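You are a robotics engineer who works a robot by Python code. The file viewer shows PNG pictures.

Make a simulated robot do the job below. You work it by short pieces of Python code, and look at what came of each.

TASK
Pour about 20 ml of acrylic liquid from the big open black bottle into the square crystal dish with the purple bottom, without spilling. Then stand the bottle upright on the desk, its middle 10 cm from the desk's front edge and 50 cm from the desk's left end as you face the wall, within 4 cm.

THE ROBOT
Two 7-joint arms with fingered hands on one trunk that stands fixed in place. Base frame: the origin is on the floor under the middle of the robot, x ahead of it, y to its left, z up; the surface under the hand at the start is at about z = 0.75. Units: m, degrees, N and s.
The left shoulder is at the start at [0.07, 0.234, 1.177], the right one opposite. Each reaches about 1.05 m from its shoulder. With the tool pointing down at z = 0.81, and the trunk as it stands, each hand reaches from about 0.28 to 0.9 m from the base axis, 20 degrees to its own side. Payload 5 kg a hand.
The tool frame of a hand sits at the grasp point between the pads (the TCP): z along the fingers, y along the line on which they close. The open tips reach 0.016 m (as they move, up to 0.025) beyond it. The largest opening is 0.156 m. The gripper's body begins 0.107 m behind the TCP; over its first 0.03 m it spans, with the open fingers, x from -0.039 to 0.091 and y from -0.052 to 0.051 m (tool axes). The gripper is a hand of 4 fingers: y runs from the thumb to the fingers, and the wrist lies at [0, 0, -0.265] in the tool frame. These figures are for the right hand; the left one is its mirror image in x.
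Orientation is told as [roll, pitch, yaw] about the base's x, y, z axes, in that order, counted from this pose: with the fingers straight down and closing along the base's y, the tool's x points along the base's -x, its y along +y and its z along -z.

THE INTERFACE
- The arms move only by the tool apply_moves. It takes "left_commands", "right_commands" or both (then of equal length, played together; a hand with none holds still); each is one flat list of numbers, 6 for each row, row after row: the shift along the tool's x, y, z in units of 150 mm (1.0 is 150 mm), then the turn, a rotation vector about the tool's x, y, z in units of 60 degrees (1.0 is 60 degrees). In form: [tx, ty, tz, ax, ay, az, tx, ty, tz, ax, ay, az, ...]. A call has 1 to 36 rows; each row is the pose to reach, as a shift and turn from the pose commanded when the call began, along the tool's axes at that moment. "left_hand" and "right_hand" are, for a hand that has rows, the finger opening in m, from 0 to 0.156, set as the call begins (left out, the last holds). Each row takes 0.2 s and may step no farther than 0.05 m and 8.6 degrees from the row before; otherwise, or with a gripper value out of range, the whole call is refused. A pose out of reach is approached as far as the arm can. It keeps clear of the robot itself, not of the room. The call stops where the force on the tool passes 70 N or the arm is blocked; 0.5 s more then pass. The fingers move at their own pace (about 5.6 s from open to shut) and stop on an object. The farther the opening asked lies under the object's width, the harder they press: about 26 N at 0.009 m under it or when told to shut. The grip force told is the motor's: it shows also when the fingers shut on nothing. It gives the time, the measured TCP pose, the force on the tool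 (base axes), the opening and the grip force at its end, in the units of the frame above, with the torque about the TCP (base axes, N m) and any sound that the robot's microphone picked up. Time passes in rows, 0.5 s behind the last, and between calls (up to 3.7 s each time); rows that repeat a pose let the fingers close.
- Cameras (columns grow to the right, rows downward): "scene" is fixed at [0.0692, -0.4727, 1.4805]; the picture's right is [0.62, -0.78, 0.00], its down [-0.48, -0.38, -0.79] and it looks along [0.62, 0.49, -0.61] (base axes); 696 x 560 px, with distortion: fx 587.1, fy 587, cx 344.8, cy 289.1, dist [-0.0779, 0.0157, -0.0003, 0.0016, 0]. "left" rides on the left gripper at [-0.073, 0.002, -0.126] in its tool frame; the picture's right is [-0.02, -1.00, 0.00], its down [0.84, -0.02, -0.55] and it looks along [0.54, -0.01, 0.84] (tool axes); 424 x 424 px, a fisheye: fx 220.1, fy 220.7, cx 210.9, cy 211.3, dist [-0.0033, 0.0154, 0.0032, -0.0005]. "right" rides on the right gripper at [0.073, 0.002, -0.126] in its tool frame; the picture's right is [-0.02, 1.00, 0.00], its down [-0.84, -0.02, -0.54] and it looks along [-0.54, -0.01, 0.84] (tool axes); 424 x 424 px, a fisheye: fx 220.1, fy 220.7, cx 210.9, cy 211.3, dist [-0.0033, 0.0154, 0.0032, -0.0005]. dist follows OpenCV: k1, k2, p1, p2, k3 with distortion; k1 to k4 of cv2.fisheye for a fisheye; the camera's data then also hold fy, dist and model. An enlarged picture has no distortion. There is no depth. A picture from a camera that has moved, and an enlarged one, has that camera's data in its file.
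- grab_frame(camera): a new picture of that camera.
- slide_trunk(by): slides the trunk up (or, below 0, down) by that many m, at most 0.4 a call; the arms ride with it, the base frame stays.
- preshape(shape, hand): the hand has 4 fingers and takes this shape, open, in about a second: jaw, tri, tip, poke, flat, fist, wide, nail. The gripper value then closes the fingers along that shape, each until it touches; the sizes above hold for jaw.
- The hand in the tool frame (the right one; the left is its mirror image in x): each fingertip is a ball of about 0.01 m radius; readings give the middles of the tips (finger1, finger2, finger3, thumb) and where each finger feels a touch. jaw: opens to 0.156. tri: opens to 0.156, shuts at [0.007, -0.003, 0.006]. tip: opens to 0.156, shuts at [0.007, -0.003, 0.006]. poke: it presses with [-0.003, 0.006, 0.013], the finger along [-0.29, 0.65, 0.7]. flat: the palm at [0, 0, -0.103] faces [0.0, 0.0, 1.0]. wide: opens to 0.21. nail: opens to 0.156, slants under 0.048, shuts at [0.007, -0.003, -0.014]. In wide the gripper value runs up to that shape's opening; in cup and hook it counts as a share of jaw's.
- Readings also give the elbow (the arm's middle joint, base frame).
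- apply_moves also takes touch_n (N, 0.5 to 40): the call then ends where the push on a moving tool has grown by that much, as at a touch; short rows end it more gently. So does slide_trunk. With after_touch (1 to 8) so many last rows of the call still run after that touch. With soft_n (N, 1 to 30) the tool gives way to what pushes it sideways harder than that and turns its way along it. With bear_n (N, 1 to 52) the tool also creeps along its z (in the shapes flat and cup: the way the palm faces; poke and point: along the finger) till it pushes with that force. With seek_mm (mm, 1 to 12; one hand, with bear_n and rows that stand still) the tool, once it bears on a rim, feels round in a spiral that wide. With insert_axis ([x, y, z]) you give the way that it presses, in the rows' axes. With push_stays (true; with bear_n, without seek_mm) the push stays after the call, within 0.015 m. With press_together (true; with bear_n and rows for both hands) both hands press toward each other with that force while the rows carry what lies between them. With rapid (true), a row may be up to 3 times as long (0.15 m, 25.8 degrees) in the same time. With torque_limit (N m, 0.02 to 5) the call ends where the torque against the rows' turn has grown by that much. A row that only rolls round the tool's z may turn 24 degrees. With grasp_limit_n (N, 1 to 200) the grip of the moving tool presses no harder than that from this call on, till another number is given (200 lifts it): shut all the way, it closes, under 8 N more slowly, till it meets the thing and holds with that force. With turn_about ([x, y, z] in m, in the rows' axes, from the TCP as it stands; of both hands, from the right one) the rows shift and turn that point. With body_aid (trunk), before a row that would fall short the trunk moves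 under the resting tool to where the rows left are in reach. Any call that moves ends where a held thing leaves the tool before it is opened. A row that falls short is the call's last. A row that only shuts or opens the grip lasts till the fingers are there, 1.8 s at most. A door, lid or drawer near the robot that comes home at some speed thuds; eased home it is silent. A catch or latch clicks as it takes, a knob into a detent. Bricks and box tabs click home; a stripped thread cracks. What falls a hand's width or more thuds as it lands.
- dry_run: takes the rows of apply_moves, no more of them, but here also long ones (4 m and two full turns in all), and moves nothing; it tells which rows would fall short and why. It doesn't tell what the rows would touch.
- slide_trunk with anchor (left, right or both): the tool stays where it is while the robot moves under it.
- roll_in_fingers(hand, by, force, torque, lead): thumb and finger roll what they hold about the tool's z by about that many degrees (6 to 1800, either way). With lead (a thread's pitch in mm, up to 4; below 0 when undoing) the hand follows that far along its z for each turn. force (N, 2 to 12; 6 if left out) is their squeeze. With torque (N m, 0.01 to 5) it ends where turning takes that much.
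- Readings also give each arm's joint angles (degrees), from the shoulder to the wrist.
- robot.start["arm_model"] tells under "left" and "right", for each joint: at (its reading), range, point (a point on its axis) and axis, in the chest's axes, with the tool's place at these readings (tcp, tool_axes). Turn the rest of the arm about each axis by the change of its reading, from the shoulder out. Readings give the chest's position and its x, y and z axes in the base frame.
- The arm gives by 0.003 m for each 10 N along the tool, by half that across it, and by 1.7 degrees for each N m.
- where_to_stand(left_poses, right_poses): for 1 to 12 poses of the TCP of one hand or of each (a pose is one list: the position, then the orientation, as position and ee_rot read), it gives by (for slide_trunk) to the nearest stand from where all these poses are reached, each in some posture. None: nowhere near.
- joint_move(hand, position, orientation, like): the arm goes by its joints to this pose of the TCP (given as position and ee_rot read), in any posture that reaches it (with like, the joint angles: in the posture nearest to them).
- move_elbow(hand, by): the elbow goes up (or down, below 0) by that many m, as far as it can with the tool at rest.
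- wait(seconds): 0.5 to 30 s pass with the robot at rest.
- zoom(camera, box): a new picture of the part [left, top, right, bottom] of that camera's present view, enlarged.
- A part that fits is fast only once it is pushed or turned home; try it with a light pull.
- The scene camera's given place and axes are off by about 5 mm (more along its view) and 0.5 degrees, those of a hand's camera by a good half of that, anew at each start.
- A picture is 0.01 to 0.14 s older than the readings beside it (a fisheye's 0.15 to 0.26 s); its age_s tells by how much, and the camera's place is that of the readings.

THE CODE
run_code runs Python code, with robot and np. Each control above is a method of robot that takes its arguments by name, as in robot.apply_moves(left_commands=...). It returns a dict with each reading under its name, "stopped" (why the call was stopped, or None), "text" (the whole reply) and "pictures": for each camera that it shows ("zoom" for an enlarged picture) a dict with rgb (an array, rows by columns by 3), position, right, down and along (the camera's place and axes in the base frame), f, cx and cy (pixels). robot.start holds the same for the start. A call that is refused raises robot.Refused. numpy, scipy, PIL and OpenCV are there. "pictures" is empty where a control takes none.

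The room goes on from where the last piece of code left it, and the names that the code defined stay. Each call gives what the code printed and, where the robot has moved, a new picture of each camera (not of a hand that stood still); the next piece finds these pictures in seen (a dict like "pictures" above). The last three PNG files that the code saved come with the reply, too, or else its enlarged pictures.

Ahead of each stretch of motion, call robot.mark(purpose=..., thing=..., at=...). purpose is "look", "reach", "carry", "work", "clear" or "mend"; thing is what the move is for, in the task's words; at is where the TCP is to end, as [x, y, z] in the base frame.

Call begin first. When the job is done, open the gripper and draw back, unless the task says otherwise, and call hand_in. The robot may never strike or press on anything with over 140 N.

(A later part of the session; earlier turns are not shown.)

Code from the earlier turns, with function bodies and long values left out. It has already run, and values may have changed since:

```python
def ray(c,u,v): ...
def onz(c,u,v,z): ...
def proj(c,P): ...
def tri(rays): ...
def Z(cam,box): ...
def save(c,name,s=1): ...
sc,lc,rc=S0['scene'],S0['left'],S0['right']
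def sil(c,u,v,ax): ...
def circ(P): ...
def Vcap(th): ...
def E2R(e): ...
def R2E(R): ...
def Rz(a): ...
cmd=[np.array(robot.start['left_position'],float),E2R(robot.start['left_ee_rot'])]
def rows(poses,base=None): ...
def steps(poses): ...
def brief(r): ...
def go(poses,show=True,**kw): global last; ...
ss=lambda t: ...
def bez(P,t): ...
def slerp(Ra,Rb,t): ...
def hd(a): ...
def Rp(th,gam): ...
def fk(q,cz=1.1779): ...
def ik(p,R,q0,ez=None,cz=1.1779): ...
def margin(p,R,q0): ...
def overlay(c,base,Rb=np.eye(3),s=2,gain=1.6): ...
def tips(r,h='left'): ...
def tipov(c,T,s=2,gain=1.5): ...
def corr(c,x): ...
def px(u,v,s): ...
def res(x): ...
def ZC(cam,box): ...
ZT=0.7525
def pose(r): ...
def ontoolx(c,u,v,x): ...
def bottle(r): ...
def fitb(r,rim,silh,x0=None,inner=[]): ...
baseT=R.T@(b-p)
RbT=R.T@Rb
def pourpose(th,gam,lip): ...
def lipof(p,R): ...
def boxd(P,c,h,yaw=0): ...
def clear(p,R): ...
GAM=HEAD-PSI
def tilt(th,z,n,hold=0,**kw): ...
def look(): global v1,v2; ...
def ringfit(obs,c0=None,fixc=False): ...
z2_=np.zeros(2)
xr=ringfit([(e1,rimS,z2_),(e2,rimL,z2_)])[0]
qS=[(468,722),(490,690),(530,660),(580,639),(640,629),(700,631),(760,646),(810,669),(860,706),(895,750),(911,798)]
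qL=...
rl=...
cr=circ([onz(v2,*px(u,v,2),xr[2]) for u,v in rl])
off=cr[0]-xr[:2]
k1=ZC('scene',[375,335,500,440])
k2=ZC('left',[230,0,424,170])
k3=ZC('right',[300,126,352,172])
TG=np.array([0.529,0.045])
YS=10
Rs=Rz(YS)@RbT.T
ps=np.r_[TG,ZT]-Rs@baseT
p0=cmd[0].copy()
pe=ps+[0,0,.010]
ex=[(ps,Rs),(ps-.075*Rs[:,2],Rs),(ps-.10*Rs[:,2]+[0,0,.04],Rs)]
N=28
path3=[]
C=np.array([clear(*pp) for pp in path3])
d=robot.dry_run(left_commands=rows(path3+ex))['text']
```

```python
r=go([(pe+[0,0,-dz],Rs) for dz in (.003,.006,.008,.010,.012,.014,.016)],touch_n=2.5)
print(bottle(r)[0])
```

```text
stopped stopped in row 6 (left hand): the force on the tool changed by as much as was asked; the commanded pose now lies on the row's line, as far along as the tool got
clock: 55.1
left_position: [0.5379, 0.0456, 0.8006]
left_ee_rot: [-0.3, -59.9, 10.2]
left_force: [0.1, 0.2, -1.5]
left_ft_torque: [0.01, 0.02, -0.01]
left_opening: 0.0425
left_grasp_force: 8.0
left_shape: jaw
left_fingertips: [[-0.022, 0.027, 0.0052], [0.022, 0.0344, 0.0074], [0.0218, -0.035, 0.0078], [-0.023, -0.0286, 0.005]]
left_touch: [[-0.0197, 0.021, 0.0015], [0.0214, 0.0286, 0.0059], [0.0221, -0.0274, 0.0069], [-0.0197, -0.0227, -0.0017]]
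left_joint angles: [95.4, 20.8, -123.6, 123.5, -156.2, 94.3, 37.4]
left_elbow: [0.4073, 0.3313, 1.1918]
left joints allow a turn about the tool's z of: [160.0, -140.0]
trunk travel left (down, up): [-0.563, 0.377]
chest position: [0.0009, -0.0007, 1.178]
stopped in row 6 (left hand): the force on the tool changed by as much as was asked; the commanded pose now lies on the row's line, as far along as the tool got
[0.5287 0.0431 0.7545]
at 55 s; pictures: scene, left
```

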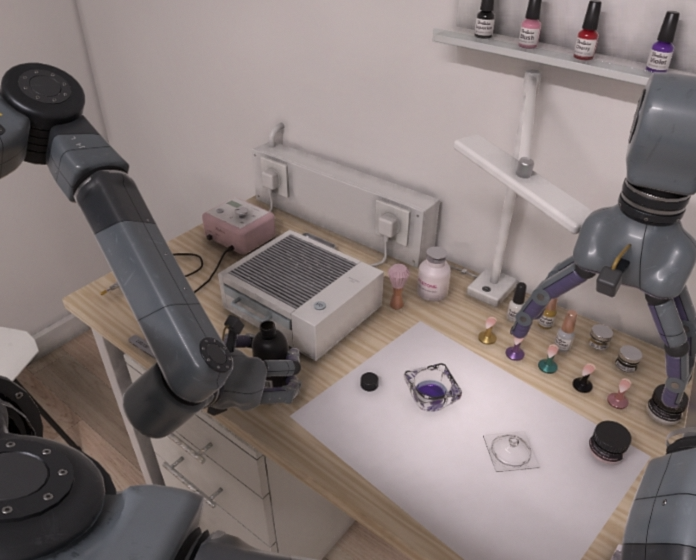

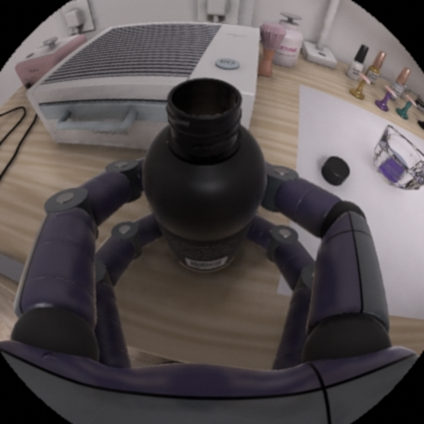

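```python
pq=cmd[0]+[0,0,-.002];Rq=cmd[1]
r=go([(pq,Rq)]*3)
fz=(r.get('left_mean force') or r['left_force'])[2]
if fz>-0.6:
    pend=pq-.105*Rq[:,2]+[0,0,.05]
    robot.mark(purpose='clear',thing='big open black bottle',at=[float(x) for x in pend])
    r=go([(pq,Rq)],left_hand=0.095)
```

```text
stopped None
clock: 55.8
left_position: [0.5367, 0.0452, 0.7991]
left_ee_rot: [-0.3, -60.0, 10.4]
left_force: [1.4, 0.2, 4.3]
left_mean force: [0.62, -0.38, 3.14]
left_ft_torque: [0.03, 0.06, -0.01]
left_opening: 0.0428
left_grasp_force: 8.4
left_shape: jaw
left_fingertips: [[-0.022, 0.027, 0.0052], [0.022, 0.0344, 0.0074], [0.0218, -0.035, 0.0078], [-0.023, -0.0286, 0.005]]
left_touch: [[-0.0202, 0.0213, 0.0017], [0.0225, 0.0277, 0.0059], [0.0225, -0.0277, 0.007], [-0.0211, -0.0225, -0.0022]]
left_joint angles: [95.3, 20.8, -123.6, 123.5, -156.4, 94.2, 37.4]
left_elbow: [0.4073, 0.3313, 1.1918]
left joints allow a turn about the tool's z of: [160.0, -140.0]
trunk travel left (down, up): [-0.563, 0.377]
chest position: [0.0007, -0.0008, 1.1781]
stopped None
clock: 58.0
left_position: [0.5368, 0.0451, 0.7989]
left_ee_rot: [-0.3, -60.0, 10.4]
left_force: [-0.5, -0.1, -0.5]
left_mean force: [0.1, 0.08, 0.46]
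left_ft_torque: [-0.03, 0.04, -0.01]
left_opening: 0.093
left_grasp_force: 0.0
left_shape: jaw
left_fingertips: [[-0.0219, 0.0573, 0.0053], [0.0215, 0.0571, 0.0065], [0.0218, -0.0571, 0.0071], [-0.0226, -0.0576, 0.0063]]
left_joint angles: [95.3, 20.8, -123.6, 123.4, -156.4, 94.3, 37.4]
left_elbow: [0.4091, 0.3319, 1.1912]
left joints allow a turn about the tool's z of: [160.0, -140.0]
trunk travel left (down, up): [-0.563, 0.377]
chest position: [0.0008, -0.0007, 1.178]
at 58 s; pictures: scene, left
```

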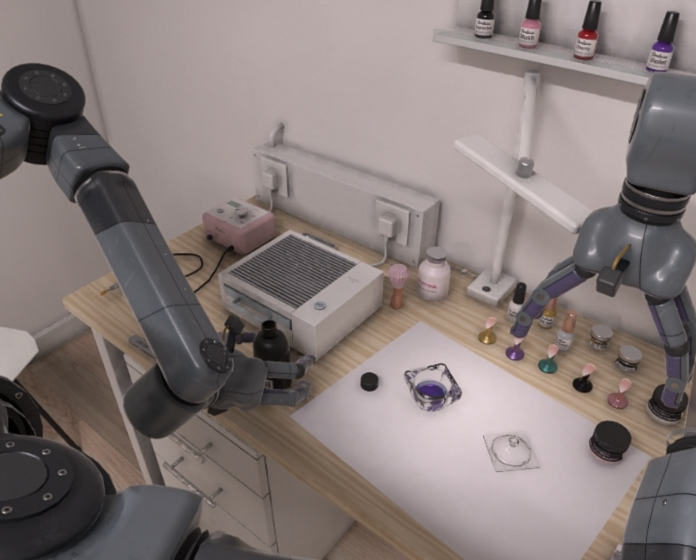

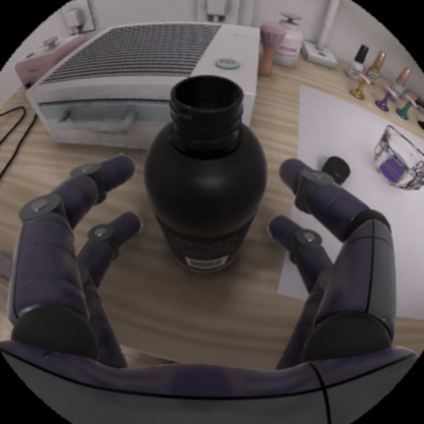

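```python
N=11
path4=[(bez([pq,pq-.06*Rq[:,2],pq-.10*Rq[:,2]+[0,0,.015],pend],ss(t)),Rq) for t in np.arange(1,N+1)/N]
d=robot.dry_run(left_commands=rows(path4))['text'];print(d,steps(path4))
if d.startswith('every'):
    r=go(path4,left_hand=0.12)
    h1=ZC('scene',[215,300,335,410]); h2=ZC('left',[110,60,310,300]);k1=ZC('scene',[345,310,500,440])
    save(overlay(h1,np.r_[TG,ZT],gain=1.3),'h1.png');save(overlay(h2,np.r_[TG,ZT],gain=1.3),'h2.png');save(k1,'k1.png',2)
```

```text
every row is in reach
left fingertips at the last pose, as now bent (base frame): [[0.453, 0.09, 0.917], [0.432, 0.086, 0.879], [0.451, -0.026, 0.879], [0.473, -0.022, 0.917]] (np.float64(0.019797449622282526), np.float64(0.0))
stopped None
clock: 60.5
left_position: [0.4473, 0.0291, 0.9011]
left_ee_rot: [-0.3, -60.0, 10.4]
left_force: [-0.9, 0.3, 0.2]
left_ft_torque: [0.0, 0.0, 0.03]
left_opening: 0.1172
left_grasp_force: 0.0
left_shape: jaw
left_fingertips: [[-0.0217, 0.0694, 0.0058], [0.0219, 0.0693, 0.0062], [0.0219, -0.0692, 0.0057], [-0.0221, -0.0696, 0.0058]]
left_joint angles: [115.3, 9.3, -119.6, 135.8, -131.6, 99.5, 50.1]
left_elbow: [0.3938, 0.2627, 1.3089]
left joints allow a turn about the tool's z of: [150.0, -150.0]
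trunk travel left (down, up): [-0.563, 0.377]
chest position: [0.0005, -0.0009, 1.1763]
at 61 s; pictures: scene, left, h1.png, h2.png, k1.png
```

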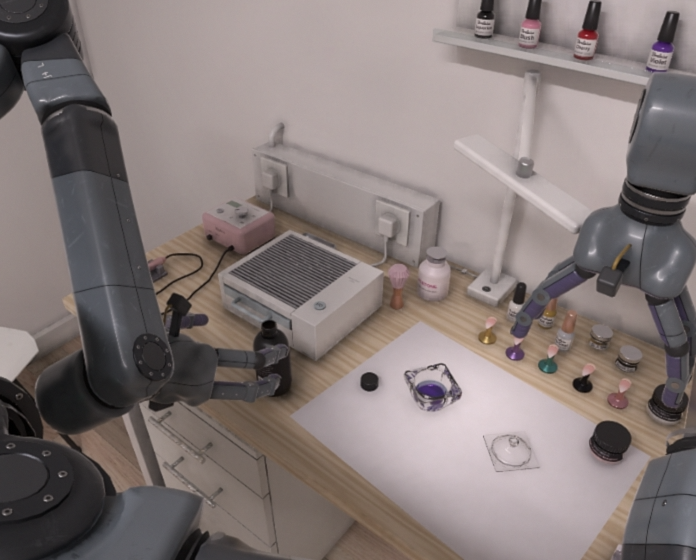

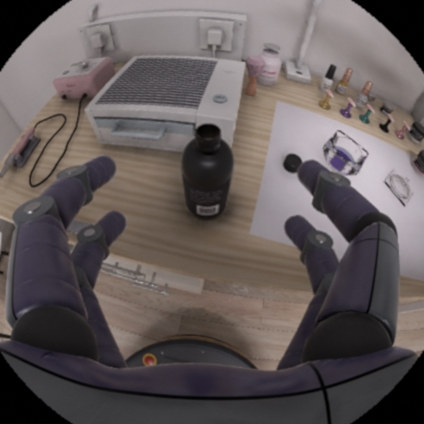

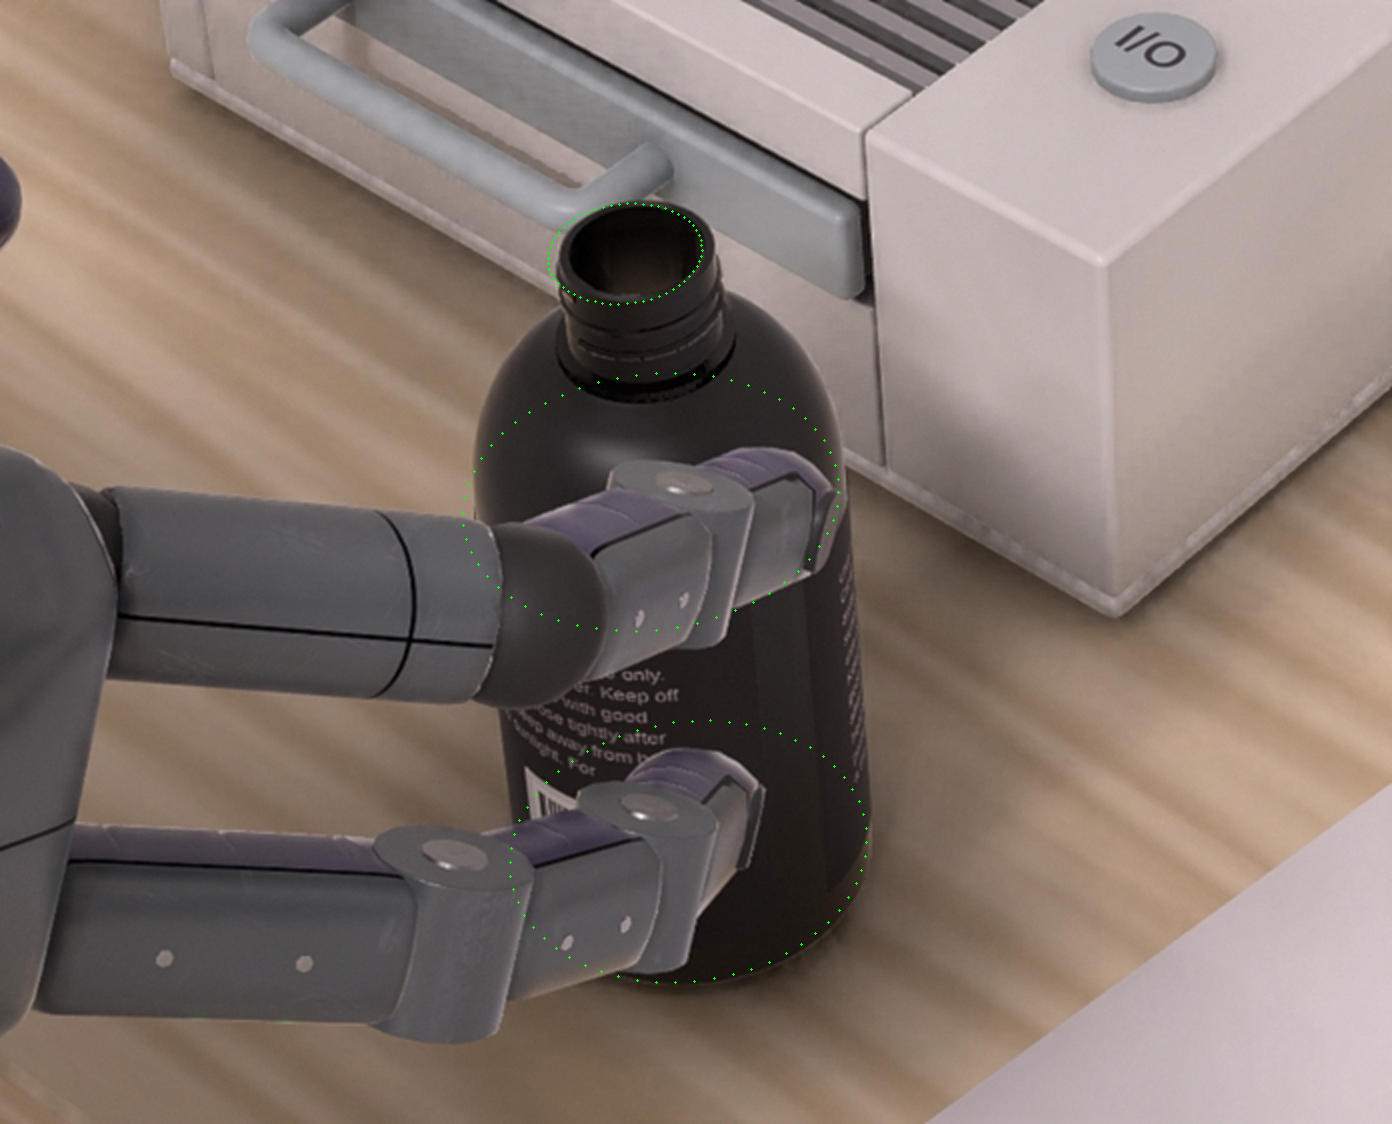

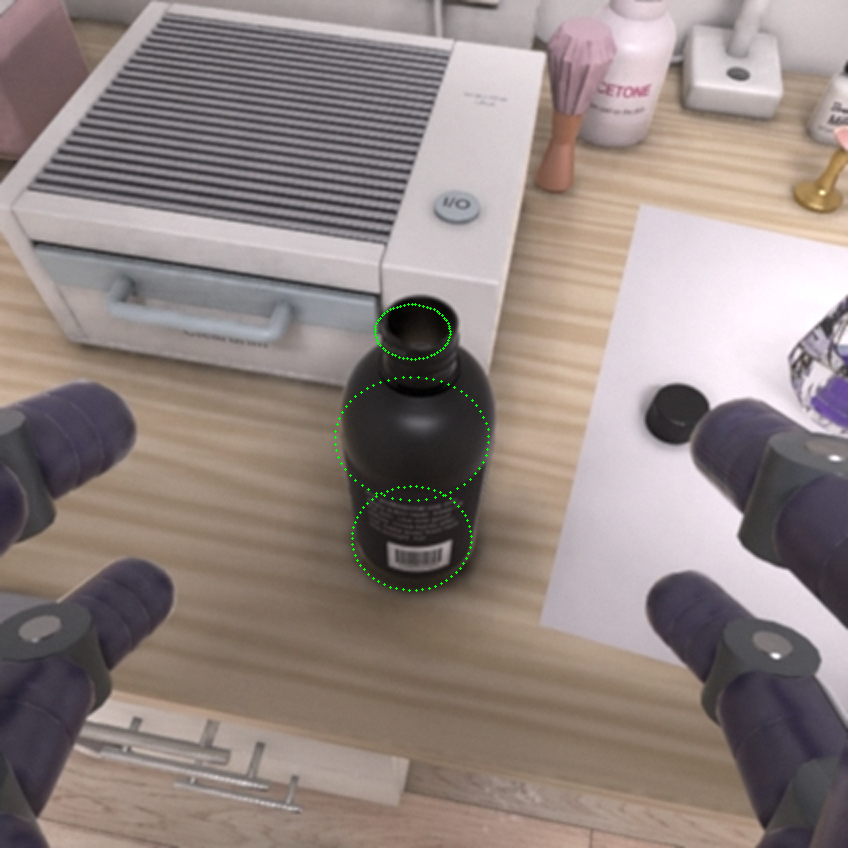

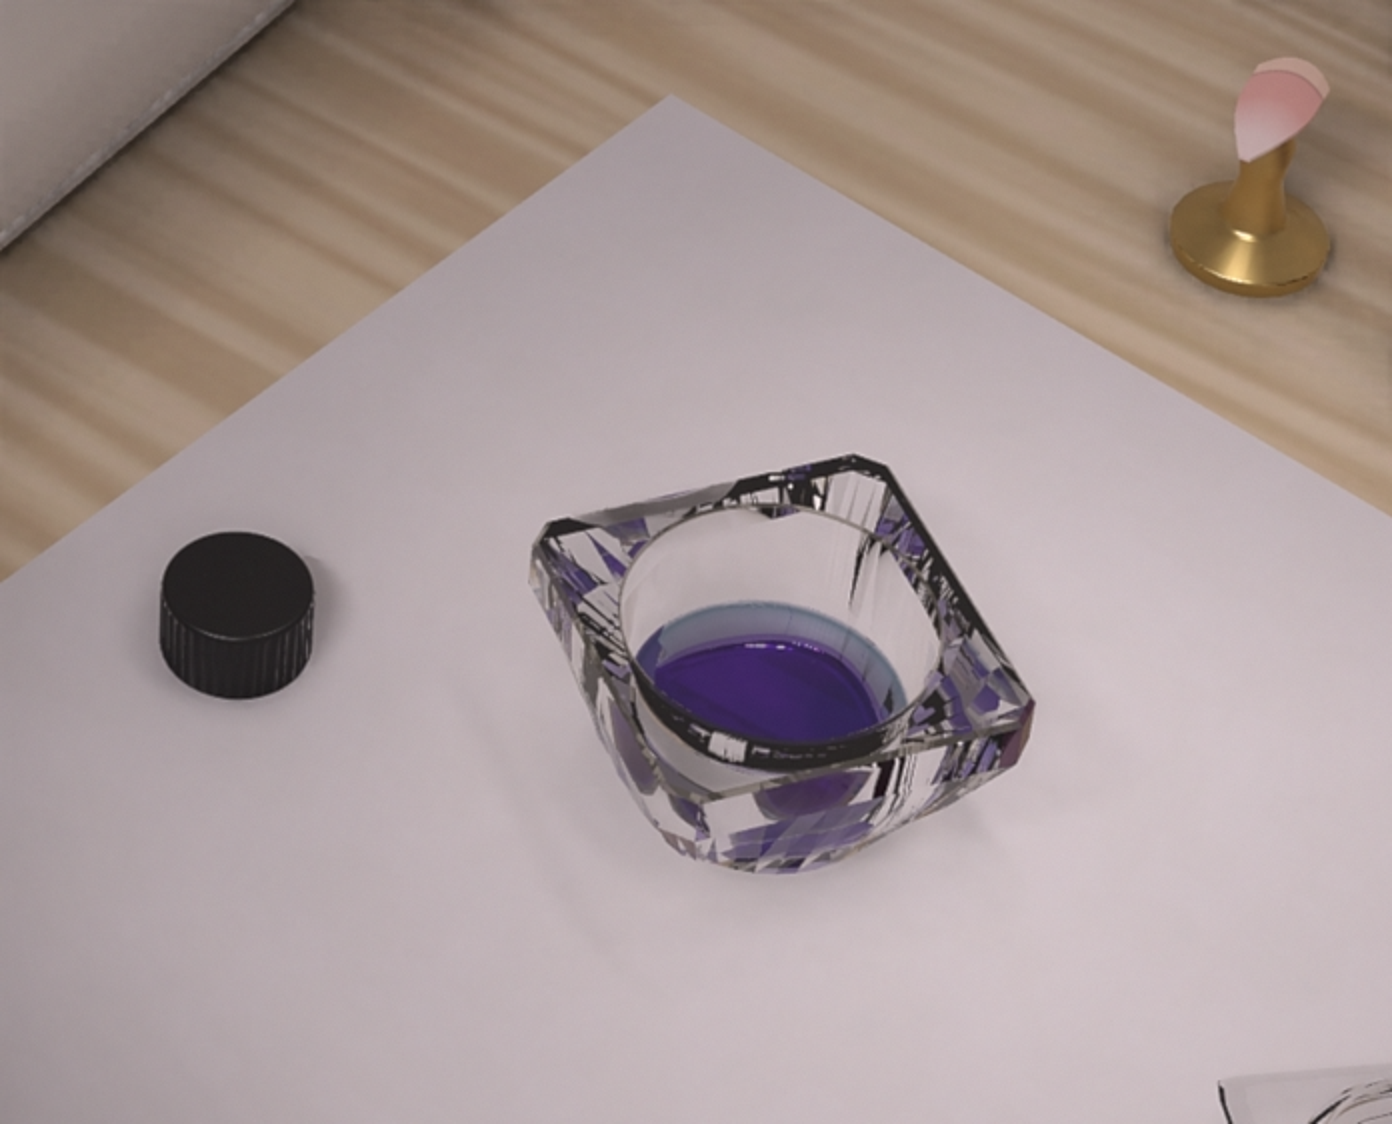

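```python
m,e=tri([ray(h1,*px(637,251,2)),ray(h2,*px(420,323,2))]);print(m,e)
fe=[onz(h2,*px(u,v,2),ZT) for u,v in ((115,700),(410,759),(740,826))];print(fe)
print('from front',m[0]-np.mean([f[0] for f in fe]),'from left',0.545-m[1],'tip gaps',np.linalg.norm(tips(r)[:,:2]-m[:2],axis=1)-.039)
```

```text
[0.5296 0.0426 0.8885] [0.0007, 0.0007]
[array([0.4256, 0.1562, 0.7525]), array([0.4251, 0.0251, 0.7525]), array([ 0.4242, -0.1126,  0.7525])]
from front 0.10468005719849188 from left 0.5023908649094313 tip gaps [0.0587 0.0745 0.0734 0.057 ]
at 61 s; pictures: none, as the robot has not moved
```

Request:
hand_in()

```text
Handed in.
```

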